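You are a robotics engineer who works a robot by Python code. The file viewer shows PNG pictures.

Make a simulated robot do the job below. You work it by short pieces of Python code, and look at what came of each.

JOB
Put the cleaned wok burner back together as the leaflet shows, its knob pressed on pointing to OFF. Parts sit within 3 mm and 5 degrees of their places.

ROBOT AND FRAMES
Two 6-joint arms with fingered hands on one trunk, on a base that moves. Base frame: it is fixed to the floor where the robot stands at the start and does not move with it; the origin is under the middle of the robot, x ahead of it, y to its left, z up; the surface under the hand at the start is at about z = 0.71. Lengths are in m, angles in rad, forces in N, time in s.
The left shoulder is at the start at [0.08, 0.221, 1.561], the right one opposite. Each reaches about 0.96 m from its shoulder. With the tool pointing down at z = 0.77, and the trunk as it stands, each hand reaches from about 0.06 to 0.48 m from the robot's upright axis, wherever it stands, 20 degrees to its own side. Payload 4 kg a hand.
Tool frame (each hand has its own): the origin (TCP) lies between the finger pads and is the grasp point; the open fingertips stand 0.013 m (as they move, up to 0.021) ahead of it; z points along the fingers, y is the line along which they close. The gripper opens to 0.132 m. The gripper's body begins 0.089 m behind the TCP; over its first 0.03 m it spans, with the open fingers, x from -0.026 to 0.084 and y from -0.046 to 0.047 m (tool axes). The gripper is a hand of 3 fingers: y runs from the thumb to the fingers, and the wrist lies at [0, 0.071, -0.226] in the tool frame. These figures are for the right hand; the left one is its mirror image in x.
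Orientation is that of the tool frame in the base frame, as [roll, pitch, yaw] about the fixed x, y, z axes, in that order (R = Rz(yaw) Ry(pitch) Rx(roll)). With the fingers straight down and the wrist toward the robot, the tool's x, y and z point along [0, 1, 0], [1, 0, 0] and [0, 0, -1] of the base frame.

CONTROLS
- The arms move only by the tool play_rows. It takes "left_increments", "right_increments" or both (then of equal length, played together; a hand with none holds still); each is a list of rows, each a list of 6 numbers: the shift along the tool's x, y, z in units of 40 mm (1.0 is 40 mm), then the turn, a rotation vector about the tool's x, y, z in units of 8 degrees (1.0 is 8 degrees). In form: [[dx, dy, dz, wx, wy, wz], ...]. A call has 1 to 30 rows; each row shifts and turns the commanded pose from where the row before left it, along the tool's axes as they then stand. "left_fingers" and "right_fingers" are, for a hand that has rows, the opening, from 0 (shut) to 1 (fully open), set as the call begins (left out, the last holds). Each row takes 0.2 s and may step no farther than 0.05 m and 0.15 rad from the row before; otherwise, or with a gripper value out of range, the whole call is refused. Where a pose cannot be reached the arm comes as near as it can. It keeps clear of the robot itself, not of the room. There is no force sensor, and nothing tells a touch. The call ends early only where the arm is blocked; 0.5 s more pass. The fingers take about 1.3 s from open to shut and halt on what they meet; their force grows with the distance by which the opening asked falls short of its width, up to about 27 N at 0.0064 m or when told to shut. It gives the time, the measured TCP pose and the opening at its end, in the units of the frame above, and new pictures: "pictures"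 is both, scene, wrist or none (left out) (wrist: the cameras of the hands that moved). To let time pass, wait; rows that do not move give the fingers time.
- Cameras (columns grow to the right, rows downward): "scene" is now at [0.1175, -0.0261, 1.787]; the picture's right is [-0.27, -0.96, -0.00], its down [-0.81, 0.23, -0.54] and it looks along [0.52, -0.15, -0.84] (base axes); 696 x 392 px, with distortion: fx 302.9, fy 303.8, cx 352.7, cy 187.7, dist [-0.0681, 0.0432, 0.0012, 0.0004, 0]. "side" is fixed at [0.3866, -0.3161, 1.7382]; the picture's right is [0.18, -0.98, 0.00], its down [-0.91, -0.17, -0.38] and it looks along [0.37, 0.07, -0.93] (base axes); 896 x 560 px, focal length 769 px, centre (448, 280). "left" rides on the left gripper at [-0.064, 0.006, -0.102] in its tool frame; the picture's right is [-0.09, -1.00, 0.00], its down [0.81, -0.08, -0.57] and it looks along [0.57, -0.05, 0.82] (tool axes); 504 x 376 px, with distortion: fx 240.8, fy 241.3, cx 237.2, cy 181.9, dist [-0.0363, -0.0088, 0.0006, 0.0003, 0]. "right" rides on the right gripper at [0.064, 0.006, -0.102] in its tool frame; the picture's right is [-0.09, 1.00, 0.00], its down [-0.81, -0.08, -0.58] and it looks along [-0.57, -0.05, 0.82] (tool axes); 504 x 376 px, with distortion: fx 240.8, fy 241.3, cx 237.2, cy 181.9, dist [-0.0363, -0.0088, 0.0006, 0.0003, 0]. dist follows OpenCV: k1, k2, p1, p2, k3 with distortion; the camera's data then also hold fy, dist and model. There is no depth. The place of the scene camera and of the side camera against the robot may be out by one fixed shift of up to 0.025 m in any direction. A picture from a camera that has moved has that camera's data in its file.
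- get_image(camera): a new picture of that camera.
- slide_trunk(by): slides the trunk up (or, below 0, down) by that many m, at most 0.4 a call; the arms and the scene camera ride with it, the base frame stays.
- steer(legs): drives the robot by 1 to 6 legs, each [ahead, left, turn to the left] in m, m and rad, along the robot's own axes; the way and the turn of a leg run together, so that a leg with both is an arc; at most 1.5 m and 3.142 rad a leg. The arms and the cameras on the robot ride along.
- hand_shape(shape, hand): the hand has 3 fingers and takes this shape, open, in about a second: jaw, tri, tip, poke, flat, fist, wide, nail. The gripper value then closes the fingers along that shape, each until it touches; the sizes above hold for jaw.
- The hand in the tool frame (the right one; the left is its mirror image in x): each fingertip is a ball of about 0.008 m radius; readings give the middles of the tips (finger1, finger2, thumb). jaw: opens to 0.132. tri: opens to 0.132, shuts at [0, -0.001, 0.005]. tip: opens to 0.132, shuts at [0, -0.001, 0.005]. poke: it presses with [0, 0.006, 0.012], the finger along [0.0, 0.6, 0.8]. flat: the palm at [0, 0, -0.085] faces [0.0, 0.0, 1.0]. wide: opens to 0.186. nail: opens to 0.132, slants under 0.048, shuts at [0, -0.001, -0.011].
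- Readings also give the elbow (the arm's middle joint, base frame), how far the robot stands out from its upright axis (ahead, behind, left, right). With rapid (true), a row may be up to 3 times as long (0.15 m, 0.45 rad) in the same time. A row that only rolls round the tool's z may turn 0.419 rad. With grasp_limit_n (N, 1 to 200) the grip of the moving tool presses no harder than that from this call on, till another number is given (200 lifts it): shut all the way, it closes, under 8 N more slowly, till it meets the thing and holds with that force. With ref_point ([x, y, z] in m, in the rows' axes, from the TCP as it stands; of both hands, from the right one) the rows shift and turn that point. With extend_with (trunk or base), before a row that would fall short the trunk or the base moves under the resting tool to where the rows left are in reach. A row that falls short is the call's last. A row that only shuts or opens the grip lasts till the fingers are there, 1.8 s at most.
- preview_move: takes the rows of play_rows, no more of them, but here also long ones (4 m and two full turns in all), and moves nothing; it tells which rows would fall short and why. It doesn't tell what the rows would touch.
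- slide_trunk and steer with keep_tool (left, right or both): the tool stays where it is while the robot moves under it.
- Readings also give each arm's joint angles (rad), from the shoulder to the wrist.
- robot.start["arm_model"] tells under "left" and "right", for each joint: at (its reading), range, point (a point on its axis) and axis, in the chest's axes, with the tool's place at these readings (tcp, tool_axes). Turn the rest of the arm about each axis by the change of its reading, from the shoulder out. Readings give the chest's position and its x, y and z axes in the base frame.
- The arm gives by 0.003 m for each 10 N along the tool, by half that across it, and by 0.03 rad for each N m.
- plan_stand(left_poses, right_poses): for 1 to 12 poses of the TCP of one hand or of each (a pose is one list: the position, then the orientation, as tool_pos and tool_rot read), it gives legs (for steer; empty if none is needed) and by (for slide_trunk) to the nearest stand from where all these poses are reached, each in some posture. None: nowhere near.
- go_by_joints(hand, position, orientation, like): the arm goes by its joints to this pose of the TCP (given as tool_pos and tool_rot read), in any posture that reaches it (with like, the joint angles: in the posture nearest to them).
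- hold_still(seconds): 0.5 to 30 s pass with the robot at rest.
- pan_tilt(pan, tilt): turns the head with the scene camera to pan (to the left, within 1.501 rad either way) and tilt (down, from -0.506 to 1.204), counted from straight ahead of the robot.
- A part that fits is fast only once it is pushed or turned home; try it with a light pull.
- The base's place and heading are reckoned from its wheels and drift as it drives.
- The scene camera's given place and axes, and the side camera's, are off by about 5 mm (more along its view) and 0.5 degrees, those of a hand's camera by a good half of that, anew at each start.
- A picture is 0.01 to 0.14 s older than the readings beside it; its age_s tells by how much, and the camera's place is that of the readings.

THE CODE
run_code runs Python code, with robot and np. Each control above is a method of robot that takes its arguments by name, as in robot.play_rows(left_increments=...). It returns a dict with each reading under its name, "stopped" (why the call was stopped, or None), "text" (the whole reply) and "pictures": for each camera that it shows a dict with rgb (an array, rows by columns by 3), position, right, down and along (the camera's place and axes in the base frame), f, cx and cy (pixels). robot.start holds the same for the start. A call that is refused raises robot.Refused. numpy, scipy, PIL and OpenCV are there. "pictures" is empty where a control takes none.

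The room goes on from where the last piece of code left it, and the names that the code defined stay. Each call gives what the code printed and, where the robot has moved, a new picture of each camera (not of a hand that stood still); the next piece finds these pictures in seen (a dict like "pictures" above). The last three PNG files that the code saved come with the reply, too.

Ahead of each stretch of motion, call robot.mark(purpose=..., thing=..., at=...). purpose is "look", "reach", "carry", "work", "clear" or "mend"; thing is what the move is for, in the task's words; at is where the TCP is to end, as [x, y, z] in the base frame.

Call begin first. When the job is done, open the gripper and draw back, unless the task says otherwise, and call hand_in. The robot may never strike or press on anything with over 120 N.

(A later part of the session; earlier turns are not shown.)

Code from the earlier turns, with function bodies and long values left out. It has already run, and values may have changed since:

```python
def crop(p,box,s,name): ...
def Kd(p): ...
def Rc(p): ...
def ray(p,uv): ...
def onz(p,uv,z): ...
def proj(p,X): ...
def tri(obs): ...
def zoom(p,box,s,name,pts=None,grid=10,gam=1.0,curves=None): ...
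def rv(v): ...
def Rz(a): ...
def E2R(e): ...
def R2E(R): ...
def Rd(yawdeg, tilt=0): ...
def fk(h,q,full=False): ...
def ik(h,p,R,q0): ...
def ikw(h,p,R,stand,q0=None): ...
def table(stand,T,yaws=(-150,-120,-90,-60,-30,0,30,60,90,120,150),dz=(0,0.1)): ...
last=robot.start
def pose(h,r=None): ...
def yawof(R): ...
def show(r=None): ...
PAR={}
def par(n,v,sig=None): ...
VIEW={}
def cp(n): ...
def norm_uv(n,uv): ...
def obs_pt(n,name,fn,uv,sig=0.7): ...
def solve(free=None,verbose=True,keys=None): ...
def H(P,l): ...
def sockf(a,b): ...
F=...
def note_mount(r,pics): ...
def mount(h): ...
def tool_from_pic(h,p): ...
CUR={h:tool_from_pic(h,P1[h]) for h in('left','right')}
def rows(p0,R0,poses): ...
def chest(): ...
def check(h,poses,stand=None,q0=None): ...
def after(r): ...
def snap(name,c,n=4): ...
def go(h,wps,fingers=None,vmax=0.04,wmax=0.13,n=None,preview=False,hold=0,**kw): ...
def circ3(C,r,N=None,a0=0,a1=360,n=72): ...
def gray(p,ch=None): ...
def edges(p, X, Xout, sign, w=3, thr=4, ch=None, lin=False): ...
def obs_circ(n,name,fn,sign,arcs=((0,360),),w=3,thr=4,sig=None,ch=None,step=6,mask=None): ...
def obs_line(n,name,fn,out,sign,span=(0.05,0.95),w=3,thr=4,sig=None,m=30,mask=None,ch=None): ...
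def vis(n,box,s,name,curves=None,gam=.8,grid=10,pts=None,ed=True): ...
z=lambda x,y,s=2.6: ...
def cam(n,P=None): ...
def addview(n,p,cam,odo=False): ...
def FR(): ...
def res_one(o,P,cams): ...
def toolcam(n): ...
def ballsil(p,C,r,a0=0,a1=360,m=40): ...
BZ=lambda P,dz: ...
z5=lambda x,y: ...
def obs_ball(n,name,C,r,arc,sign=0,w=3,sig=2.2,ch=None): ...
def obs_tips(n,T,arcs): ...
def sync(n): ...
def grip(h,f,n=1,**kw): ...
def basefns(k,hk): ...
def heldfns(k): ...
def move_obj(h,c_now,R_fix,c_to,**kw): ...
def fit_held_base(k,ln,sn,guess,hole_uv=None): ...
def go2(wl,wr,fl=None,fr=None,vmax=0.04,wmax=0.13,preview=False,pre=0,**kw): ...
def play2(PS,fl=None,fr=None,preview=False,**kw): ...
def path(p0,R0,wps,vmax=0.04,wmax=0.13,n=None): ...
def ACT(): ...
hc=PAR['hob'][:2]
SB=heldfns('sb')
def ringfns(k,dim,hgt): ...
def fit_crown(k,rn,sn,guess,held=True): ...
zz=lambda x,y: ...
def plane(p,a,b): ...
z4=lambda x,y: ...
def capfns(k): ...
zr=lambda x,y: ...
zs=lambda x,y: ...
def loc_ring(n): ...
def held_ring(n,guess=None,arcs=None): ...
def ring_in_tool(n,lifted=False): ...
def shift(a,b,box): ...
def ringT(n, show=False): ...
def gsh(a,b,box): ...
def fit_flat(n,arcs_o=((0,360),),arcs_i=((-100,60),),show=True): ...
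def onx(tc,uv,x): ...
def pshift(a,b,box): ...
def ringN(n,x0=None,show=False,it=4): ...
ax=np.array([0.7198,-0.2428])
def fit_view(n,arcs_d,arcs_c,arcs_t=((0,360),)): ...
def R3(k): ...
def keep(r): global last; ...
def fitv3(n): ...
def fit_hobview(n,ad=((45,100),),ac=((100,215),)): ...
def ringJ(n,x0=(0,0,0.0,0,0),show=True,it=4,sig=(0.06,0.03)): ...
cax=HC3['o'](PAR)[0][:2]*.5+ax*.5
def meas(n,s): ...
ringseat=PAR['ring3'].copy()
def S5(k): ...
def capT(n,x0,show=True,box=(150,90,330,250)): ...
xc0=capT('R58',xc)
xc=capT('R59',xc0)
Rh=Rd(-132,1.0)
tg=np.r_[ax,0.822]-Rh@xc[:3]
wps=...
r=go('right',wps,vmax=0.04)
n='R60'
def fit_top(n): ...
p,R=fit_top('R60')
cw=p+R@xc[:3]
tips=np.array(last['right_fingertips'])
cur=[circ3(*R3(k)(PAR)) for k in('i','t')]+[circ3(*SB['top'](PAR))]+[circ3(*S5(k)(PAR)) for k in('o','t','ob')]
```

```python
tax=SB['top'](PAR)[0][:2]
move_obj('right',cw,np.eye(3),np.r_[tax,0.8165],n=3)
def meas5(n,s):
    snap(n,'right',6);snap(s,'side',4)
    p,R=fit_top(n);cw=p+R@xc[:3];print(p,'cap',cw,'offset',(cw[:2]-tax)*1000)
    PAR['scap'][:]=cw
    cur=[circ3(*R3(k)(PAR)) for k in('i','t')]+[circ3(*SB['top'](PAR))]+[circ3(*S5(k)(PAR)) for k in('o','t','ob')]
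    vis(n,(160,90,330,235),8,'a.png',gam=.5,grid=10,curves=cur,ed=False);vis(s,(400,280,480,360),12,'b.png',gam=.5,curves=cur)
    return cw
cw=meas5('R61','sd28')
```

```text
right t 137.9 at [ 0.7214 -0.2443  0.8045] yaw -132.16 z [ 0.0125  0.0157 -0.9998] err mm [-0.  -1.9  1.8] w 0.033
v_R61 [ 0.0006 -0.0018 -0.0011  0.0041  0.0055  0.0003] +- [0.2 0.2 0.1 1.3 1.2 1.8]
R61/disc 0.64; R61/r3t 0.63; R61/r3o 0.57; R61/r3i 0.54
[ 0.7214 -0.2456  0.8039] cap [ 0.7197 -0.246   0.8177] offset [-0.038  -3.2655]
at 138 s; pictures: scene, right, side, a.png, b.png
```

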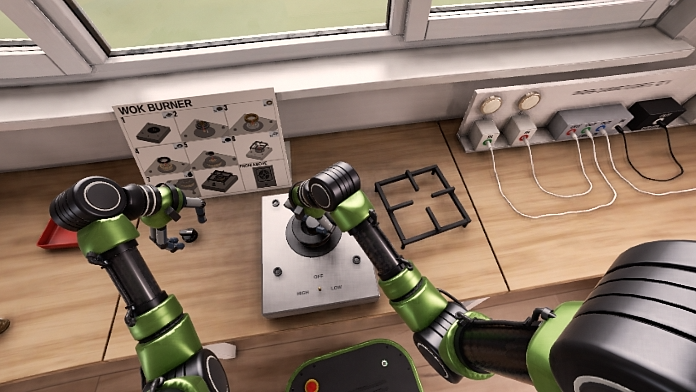

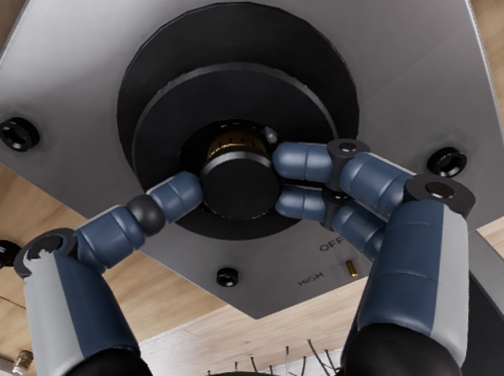

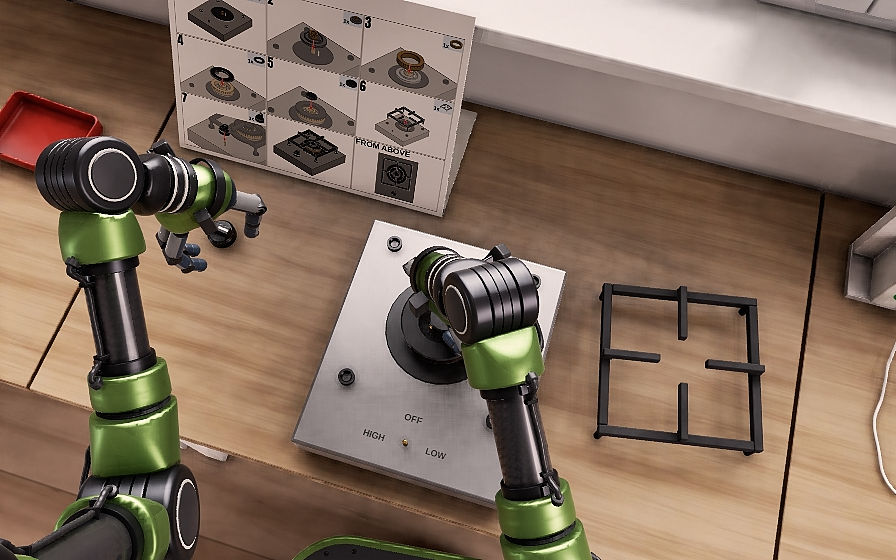

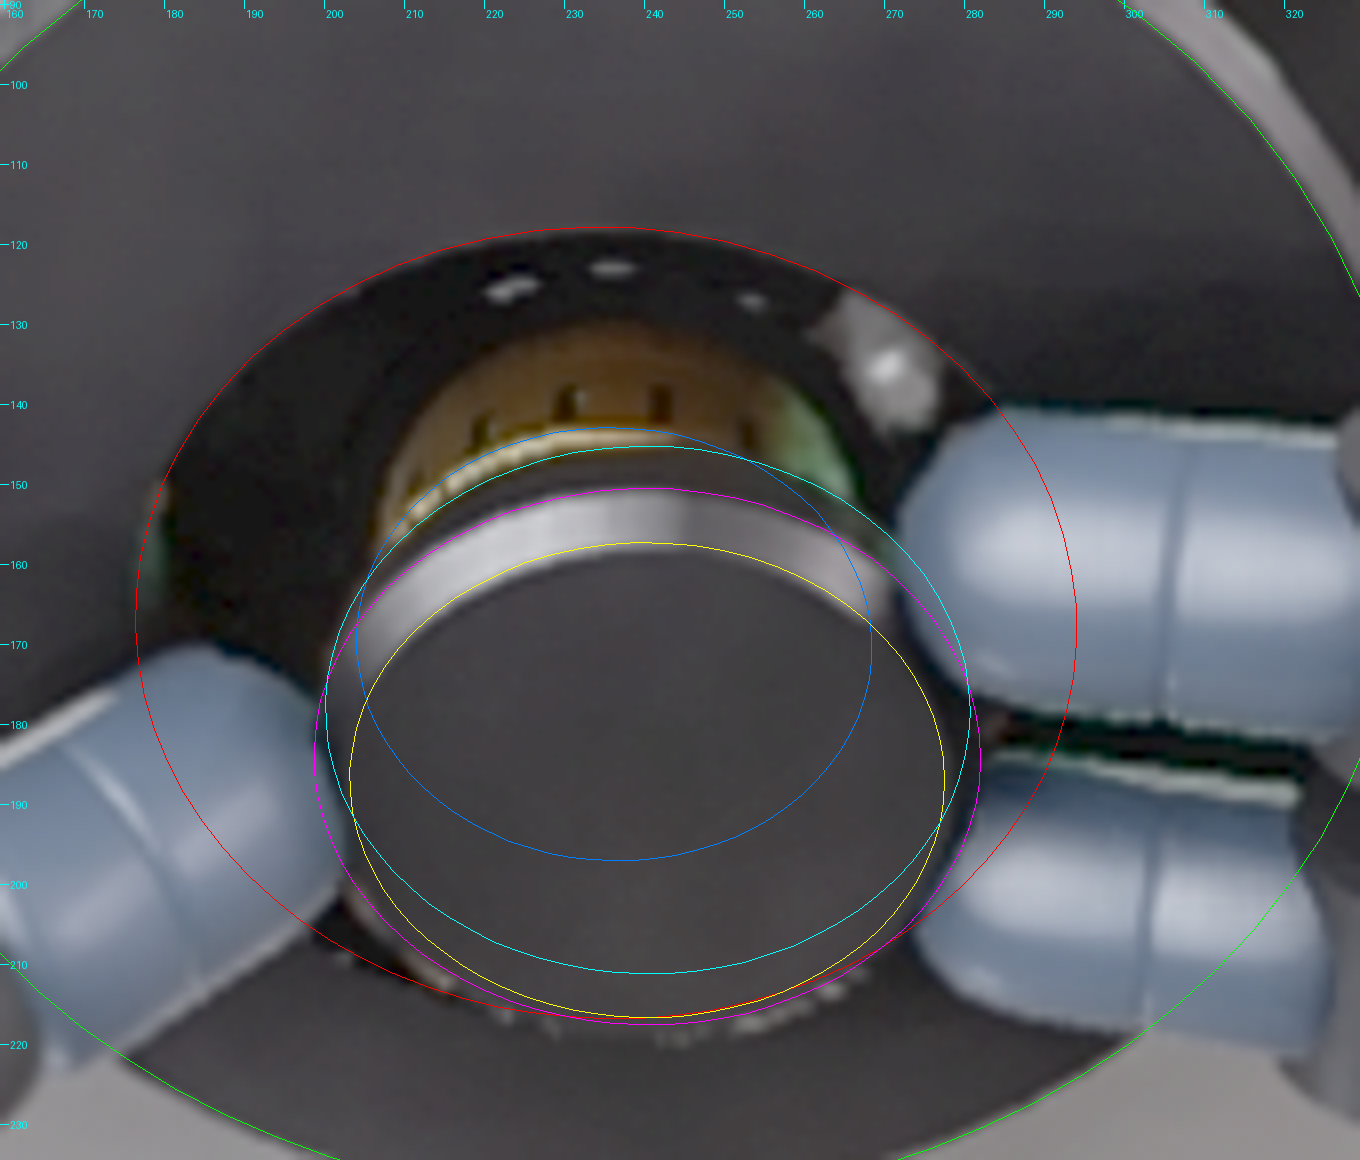

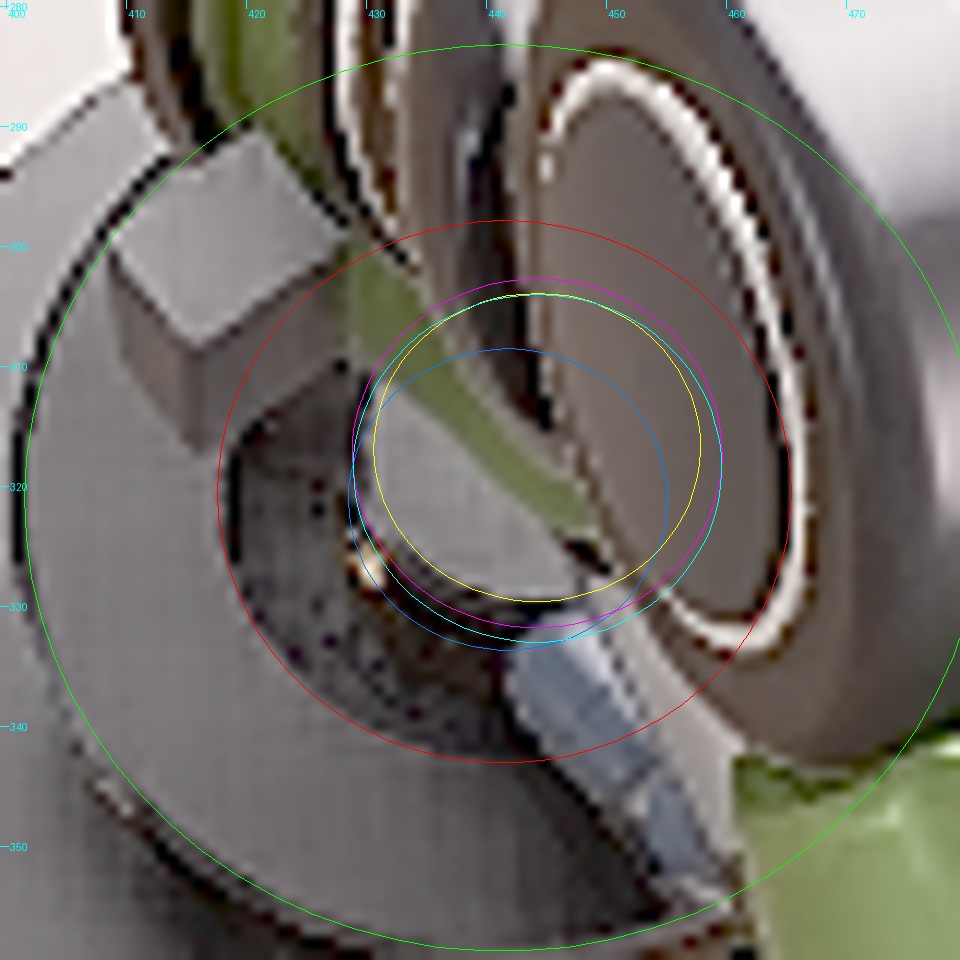

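```python
move_obj('right',cw,np.eye(3),np.r_[tax+[0,-0.0004],0.8145],n=3)
cw=meas5('R62','sd29')
for nm,box in [('f1',(280,146,325,176)),('f2',(280,190,320,214)),('th',(160,180,198,208))]: print(nm,pshift('R61','R62',box))
```

```text
right t 138.8 at [ 0.7222 -0.2425  0.8013] yaw -132.08 z [ 0.013   0.0149 -0.9998] err mm [0.8 0.2 0.6] w 0.033
v_R62 [ 0.001  -0.0005 -0.0016  0.0059  0.0057 -0.0002] +- [0.2 0.2 0.1 1.2 1.2 1.8]
R62/disc 0.37; R62/r3t 0.61; R62/r3o 0.62; R62/r3i 0.52
[ 0.7226 -0.2424  0.8002] cap [ 0.721  -0.2428  0.814 ] offset [ 1.232  -0.0141]
f1 [0.02 0.01 1.  ]
f2 [0.01 0.01 1.  ]
th [0.06 0.02 1.  ]
at 139 s; pictures: scene, right, side, a.png, b.png
```

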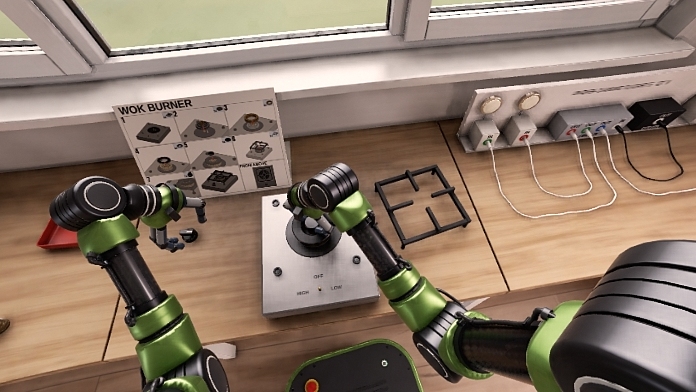

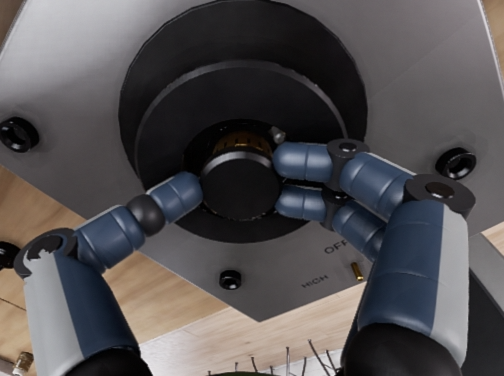

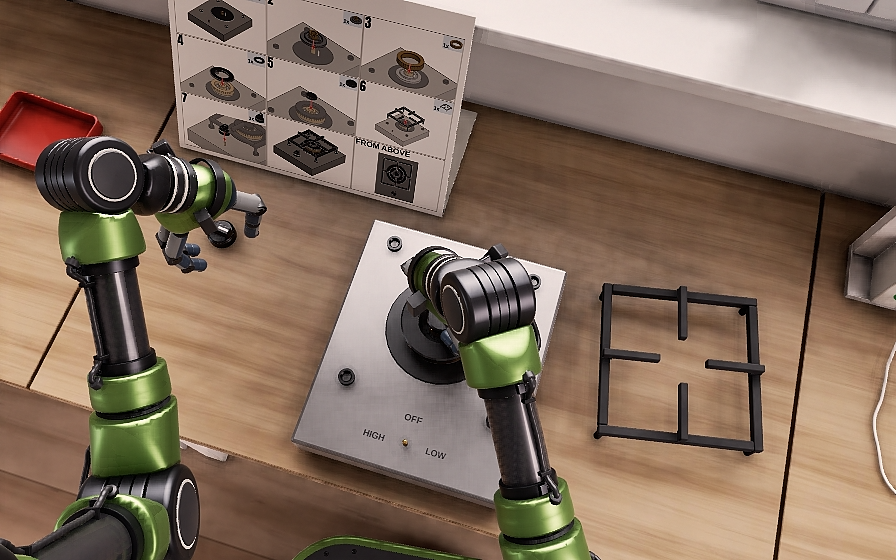

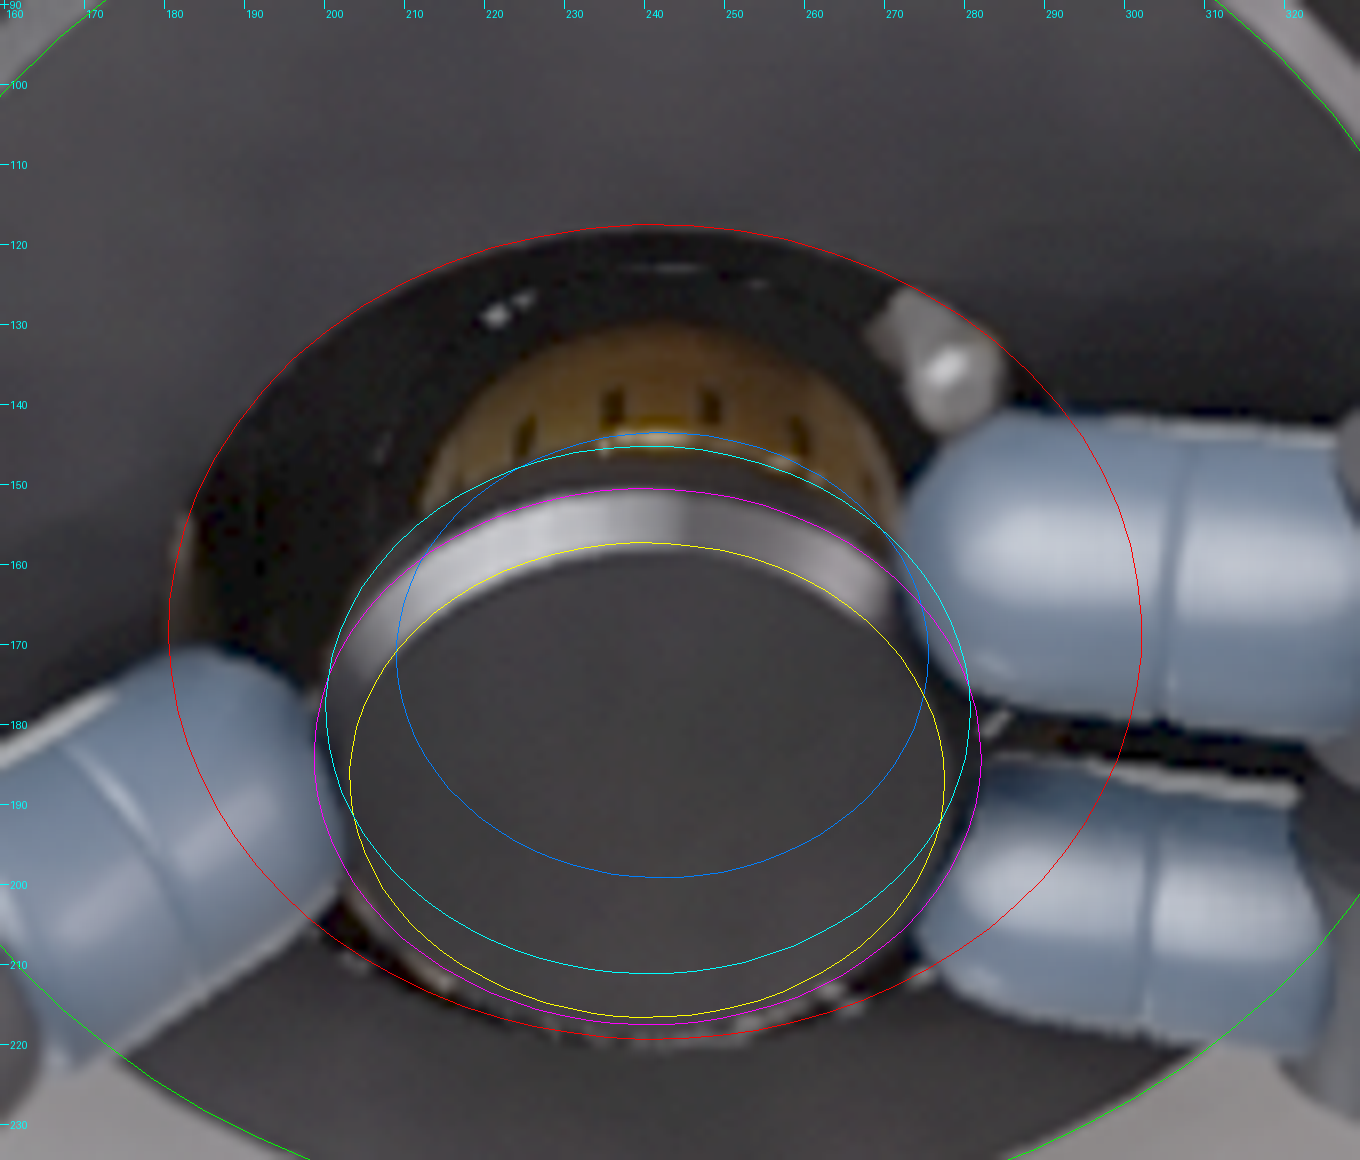

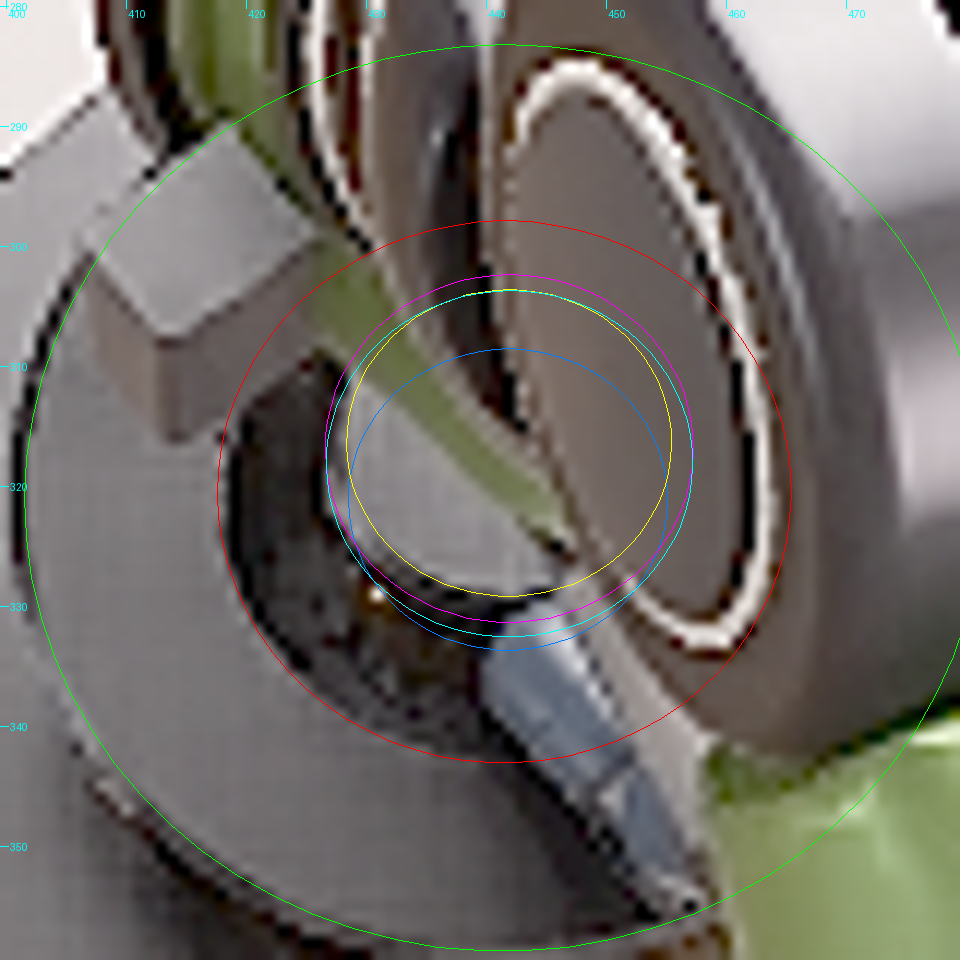

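```python
move_obj('right',cw,np.eye(3),np.r_[tax+[0.0002,0.0],0.8122],n=2)
cw=meas5('R63','sd30')
for nm,box in [('f1',(280,146,325,176)),('f2',(280,190,320,214)),('th',(160,180,198,208)),('cap',(205,147,268,172))]: print(nm,pshift('R62','R63',box))
```

```text
right t 139.6 at [ 0.7214 -0.2426  0.7996] yaw -132.03 z [ 0.0123  0.0144 -0.9998] err mm [-0.2 -0.3  1.2] w 0.033
v_R63 [ 0.001   0.0001 -0.0015  0.0041  0.0055 -0.0004] +- [0.2 0.2 0.1 1.2 1.2 1.8]
R63/disc 0.56; R63/r3t 0.42; R63/r3o 0.23; R63/r3i 0.44
[ 0.7219 -0.2421  0.7985] cap [ 0.7202 -0.2425  0.8123] offset [0.4602 0.2587]
f1 [ 0.   -0.02  1.  ]
f2 [ 0.06 -0.03  1.  ]
th [ 0.01 -0.01  1.  ]
cap [-0.03 -0.    1.  ]
at 140 s; pictures: scene, side, a.png, b.png
```

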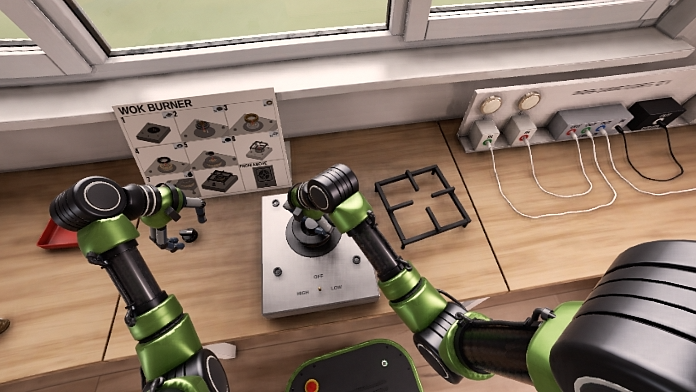

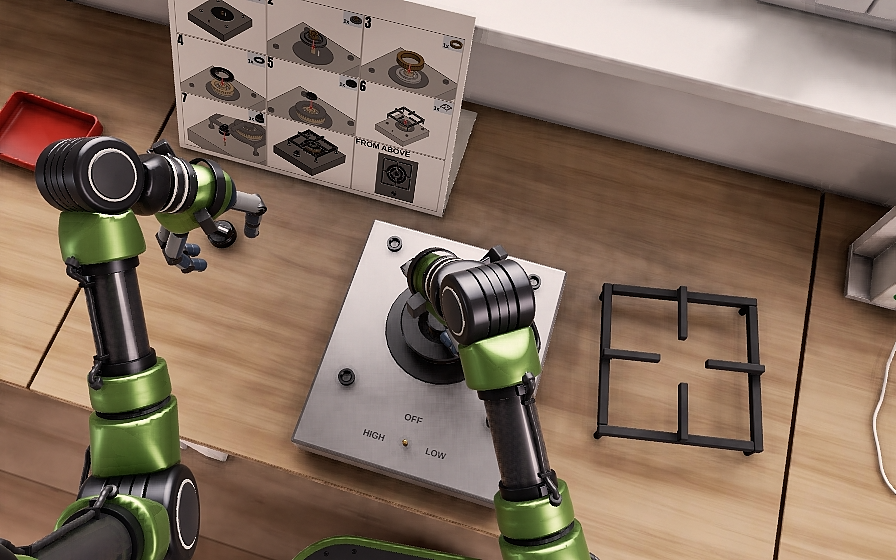

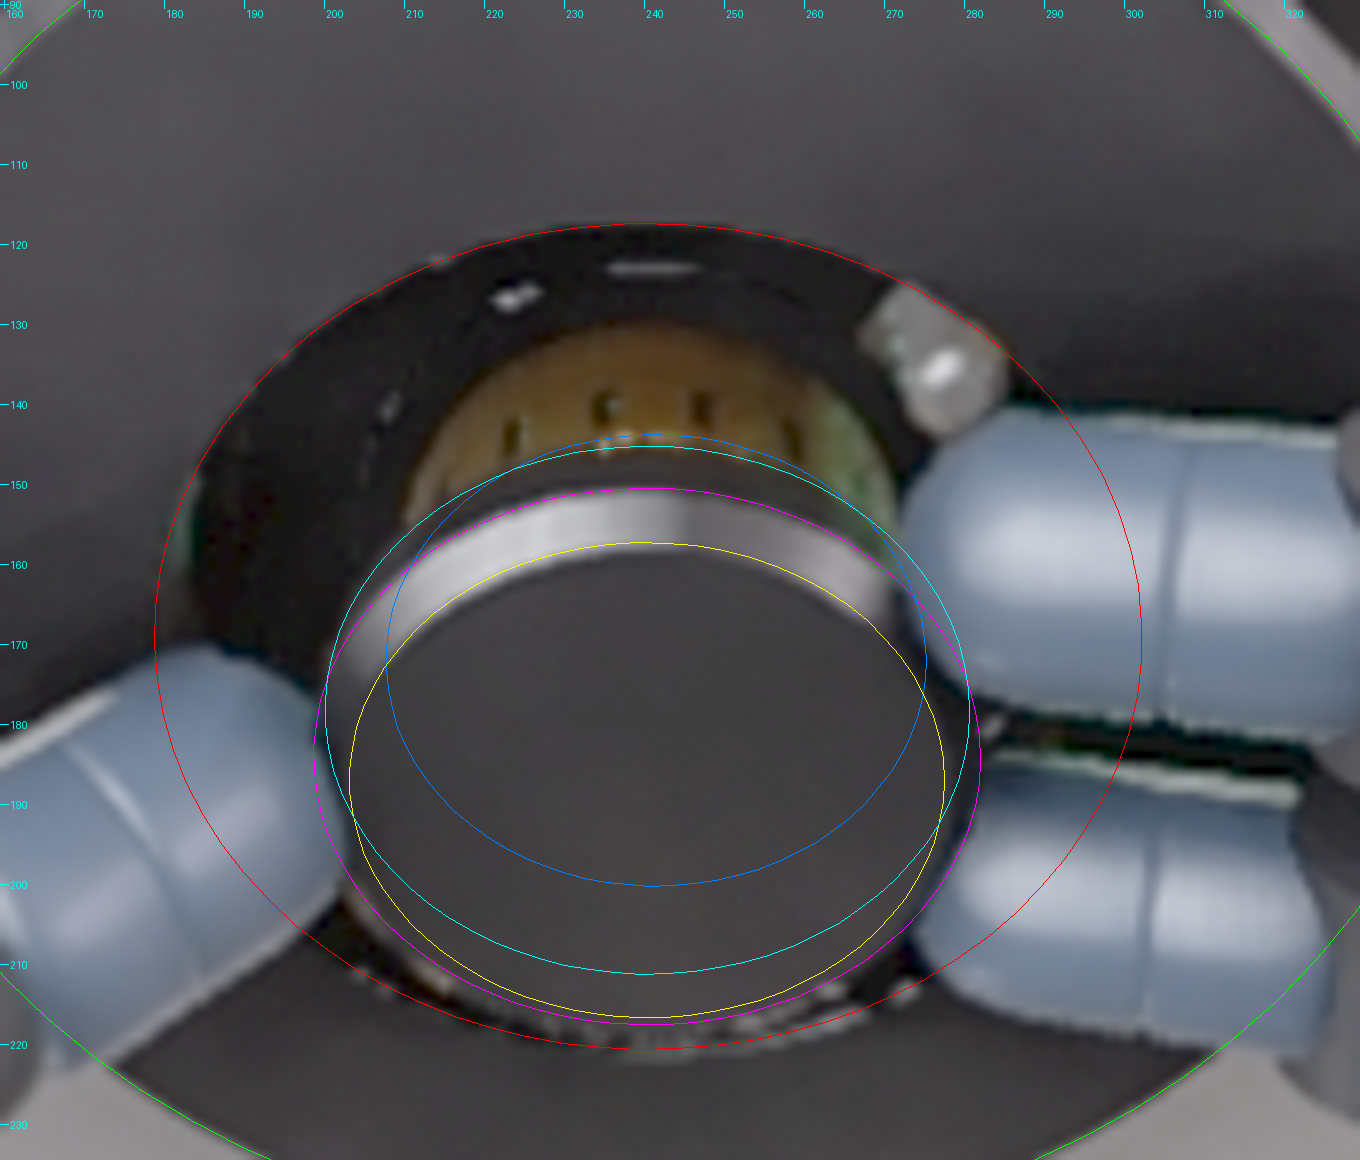

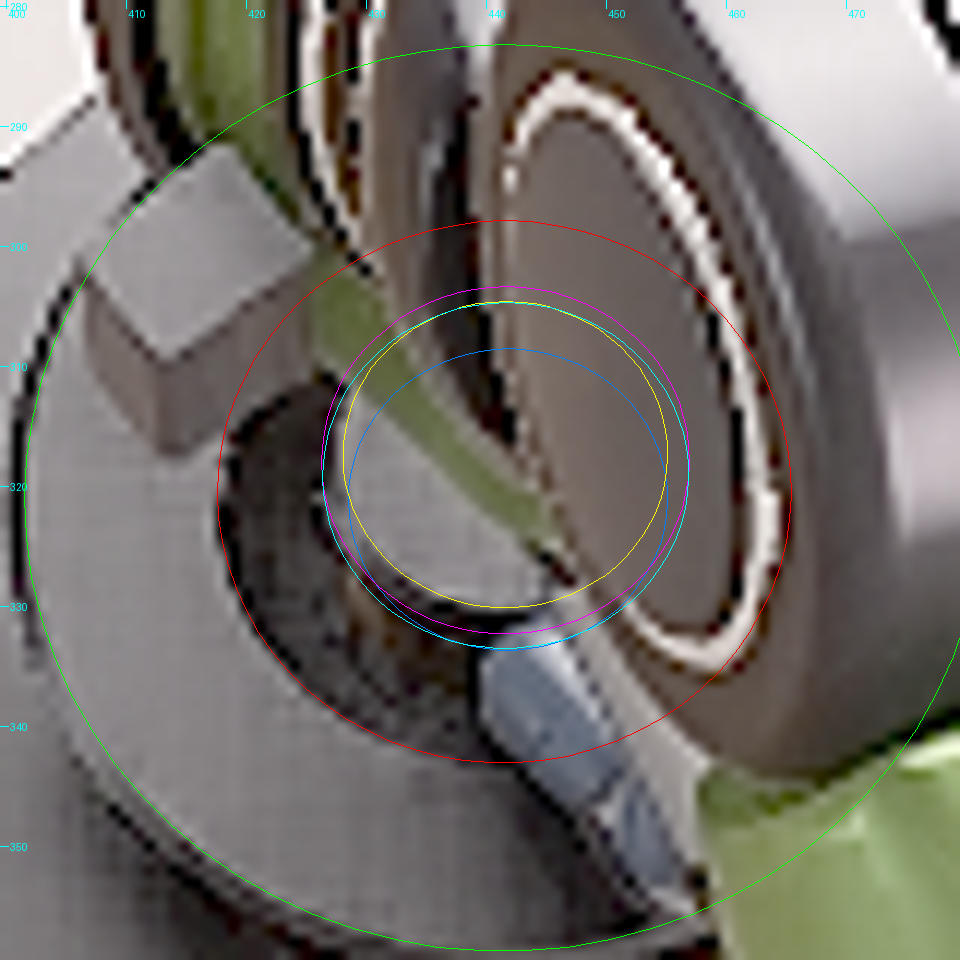

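```python
p,R=CUR['right']
robot.mark(purpose='clear',thing='small cap',at=[float(p[0]),float(p[1]),0.84])
grip('right',0.315,n=1)
n='R64';snap(n,'right',6);snap('sd31','side',4);fit_top(n)
PAR['scap'][:]=np.r_[tax,0.8065]
cur=[circ3(*R3(k)(PAR)) for k in('i','t')]+[circ3(*SB['top'](PAR))]+[circ3(*S5(k)(PAR)) for k in('o','t','ob')]
vis(n,(160,90,330,235),8,'a.png',gam=.5,grid=10,curves=cur,ed=False);vis('sd31',(400,280,480,360),12,'b.png',gam=.5,curves=cur);
```

```text
t 141.1 w 0.041 tips [[0.0124, 0.0278, -0.0115], [-0.0127, 0.0279, -0.0109], [0.0007, -0.0286, -0.0121]] at [ 0.7207 -0.2416  0.7985]
v_R64 [ 0.0017 -0.0014  0.0001  0.0025  0.0058 -0.0001] +- [0.2 0.2 0.1 1.2 1.2 1.8]
R64/disc 0.76; R64/r3t 0.40; R64/r3o 0.22; R64/r3i 0.45
at 141 s; pictures: scene, right, side, a.png, b.png
```

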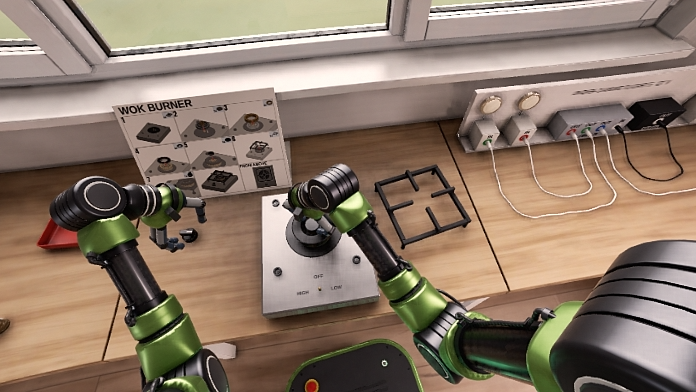

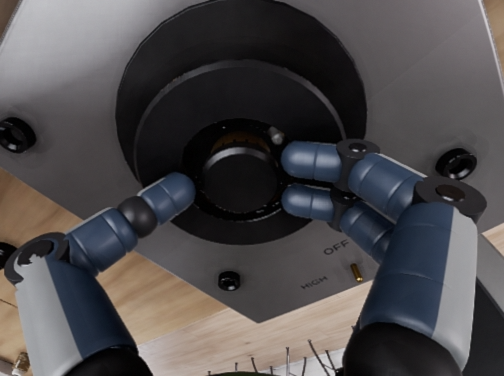

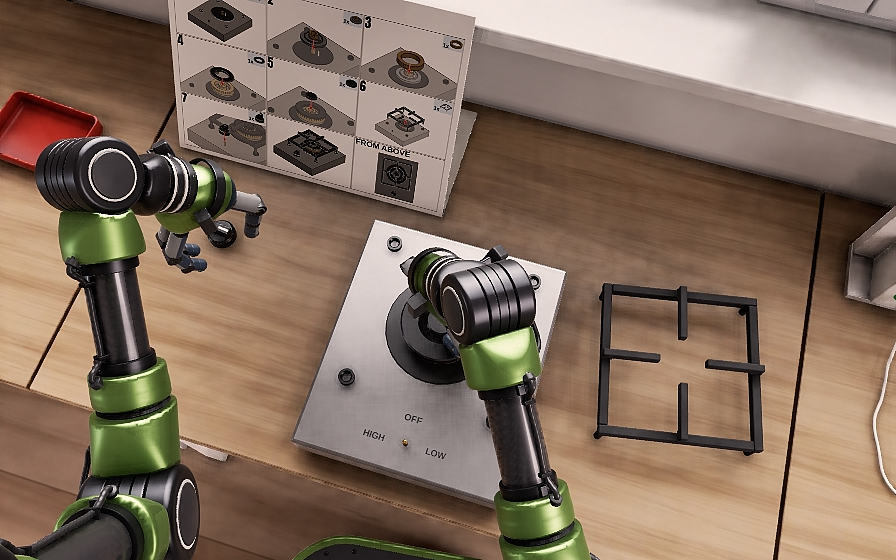

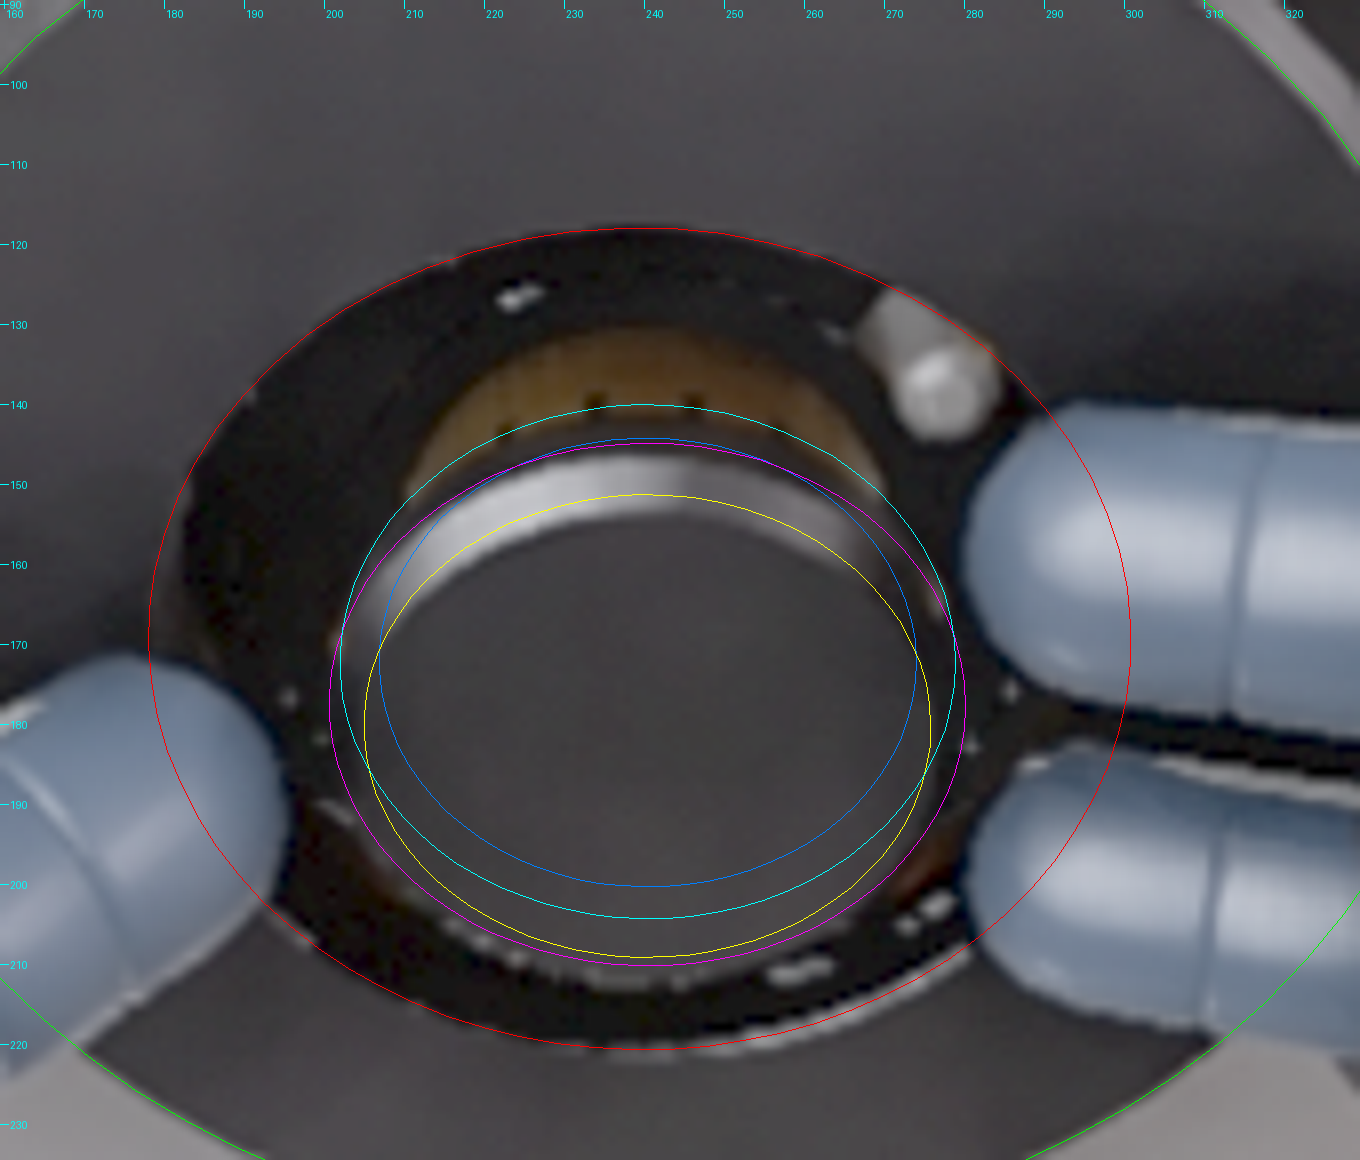

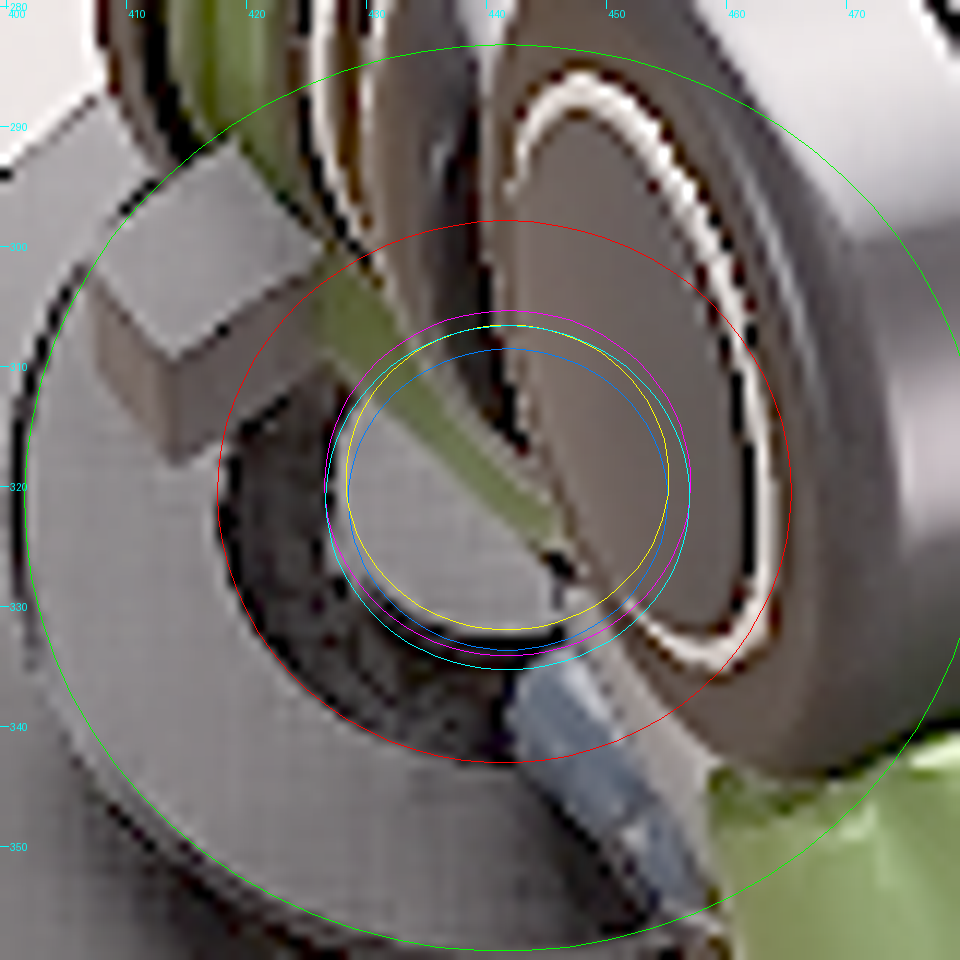

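```python
par('gr',[0.7336,-0.559,0.751,np.radians(4),0,0],[0.01,0.01,0.002,0.05,0.003,0.003]);par('grs',[0.0985,0.005],[0.003,0.002])
def GP(P,l,k='gr'):
    x=P[k];return x[:3]+(Rz(x[3])@rv([x[4],x[5],0])@np.array(l,float).T).T
def gline(side,inner,k='gr',zoff=0):
    # side 0 far,1 left,2 near,3 right
    def f(P):
        a,w=P['grs'];d=a-w if inner else a+w;Q=Rz(side*np.pi/2)
        return GP(P,Q@[d,-a,zoff],k),GP(P,Q@[d,a,zoff],k)
    return f
def gwire(k='gr'):
    a,w=PAR['grs'];out=[]
    for d in(a+w,a-w): out.append(GP(PAR,[[d,d,0],[d,-d,0],[-d,-d,0],[-d,d,0],[d,d,0]],k))
    for s in range(4):
        Q=Rz(s*np.pi/2)
        out.append(GP(PAR,(Q@np.array([[a+w,.004,.017],[.031,.004,.017],[.031,-.004,.017],[a+w,-.004,.017],[a+w,.004,.017]]).T).T,k))
        out.append(GP(PAR,(Q@np.array([[a,a,-.01],[a,a,-.041]]).T).T,k))
    return out
vis('sd25',(585,270,780,470),6,'a.png',gam=.6,curves=gwire(),ed=False);vis('R53',(200,170,504,376),4,'b.png',gam=.5,curves=gwire(),ed=False,grid=20)
g0=np.array([0.7336,-0.559]);yg=np.radians(4);yh=-0.115
for T in(1.282,1.35,1.42,1.5):
  for oL in(0.026,-0.026):
    st=(0.235,-0.240,0.004,T);out=[]
    for h,s,o in(('left',1,oL),('right',-1,-oL)):
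        PS=[(np.r_[c+Rz(y)[:2,:2]@[o,s*0.0985],z],Rd(np.degrees(y)+s*90)) for c,y,z in((g0,yg,0.748),(g0,yg,0.84),(hc,yh,0.84),(hc,yh,0.806))]
        ms,q=check(h,PS,st);out.append((ms,np.round(q,2).tolist()))
    print(T,oL,out)
```

```text
1.282 0.026 [([0.74, 0.61, 0.06, 0.13], [-0.14, 0.24, 0.0, 1.74, 0.74, -1.88, 1.86]), ([-0.15, -0.34, 0.15, 0.23], [-0.14, 0.01, 0.0, 2.04, 0.69, -1.78, 2.07])]
1.282 -0.026 [([0.64, 0.52, 0.03, 0.1], [-0.14, 0.11, 0.0, 1.92, 0.75, -1.91, 1.89]), ([-0.07, -0.26, 0.16, 0.23], [-0.11, 0.14, 0.0, 1.88, 0.7, -1.78, 2.03])]
1.35 0.026 [([0.81, 0.7, 0.2, 0.27], [-0.14, 0.2, 0.0, 1.59, 0.71, -1.74, 1.73]), ([0.01, -0.2, 0.31, 0.38], [-0.14, -0.04, 0.0, 1.89, 0.67, -1.62, 1.94])]
1.35 -0.026 [([0.75, 0.6, 0.17, 0.25], [-0.14, 0.07, 0.0, 1.77, 0.71, -1.76, 1.76]), ([0.1, -0.12, 0.3, 0.38], [-0.11, 0.09, 0.0, 1.73, 0.68, -1.63, 1.91])]
1.42 0.026 [([-9, -0.56, -1.11, -1.01], [-0.14, 1.32, 0.0, -0.97, 1.19, -0.76, 0.53]), ([0.2, -0.05, 0.47, 0.54], [-0.14, -0.05, 0.0, 1.69, 0.68, -1.46, 1.82])]
1.42 -0.026 [([0.69, 0.71, 0.32, 0.4], [-0.14, 0.06, 0.0, 1.57, 0.7, -1.61, 1.63]), ([0.31, 0.04, 0.46, 0.54], [-0.11, 0.08, 0.0, 1.54, 0.68, -1.47, 1.78])]
1.5 0.026 [([-9, -0.0, -0.84, -0.7], [-0.14, 1.08, 0.0, -0.66, 1.13, -0.79, 0.62]), ([0.37, 0.16, 0.65, 0.73], [-0.14, -0.02, 0.0, 1.42, 0.71, -1.28, 1.66])]
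1.5 -0.026 [([-9, -0.41, -1.03, -0.9], [-0.14, 1.12, 0.0, -0.87, 1.3, -0.73, 0.39]), ([-9, 0.27, 0.64, 0.73], [-0.11, 0.12, 0.0, 1.25, 0.71, -1.28, 1.62])]
at 141 s; pictures: a.png, b.png
```

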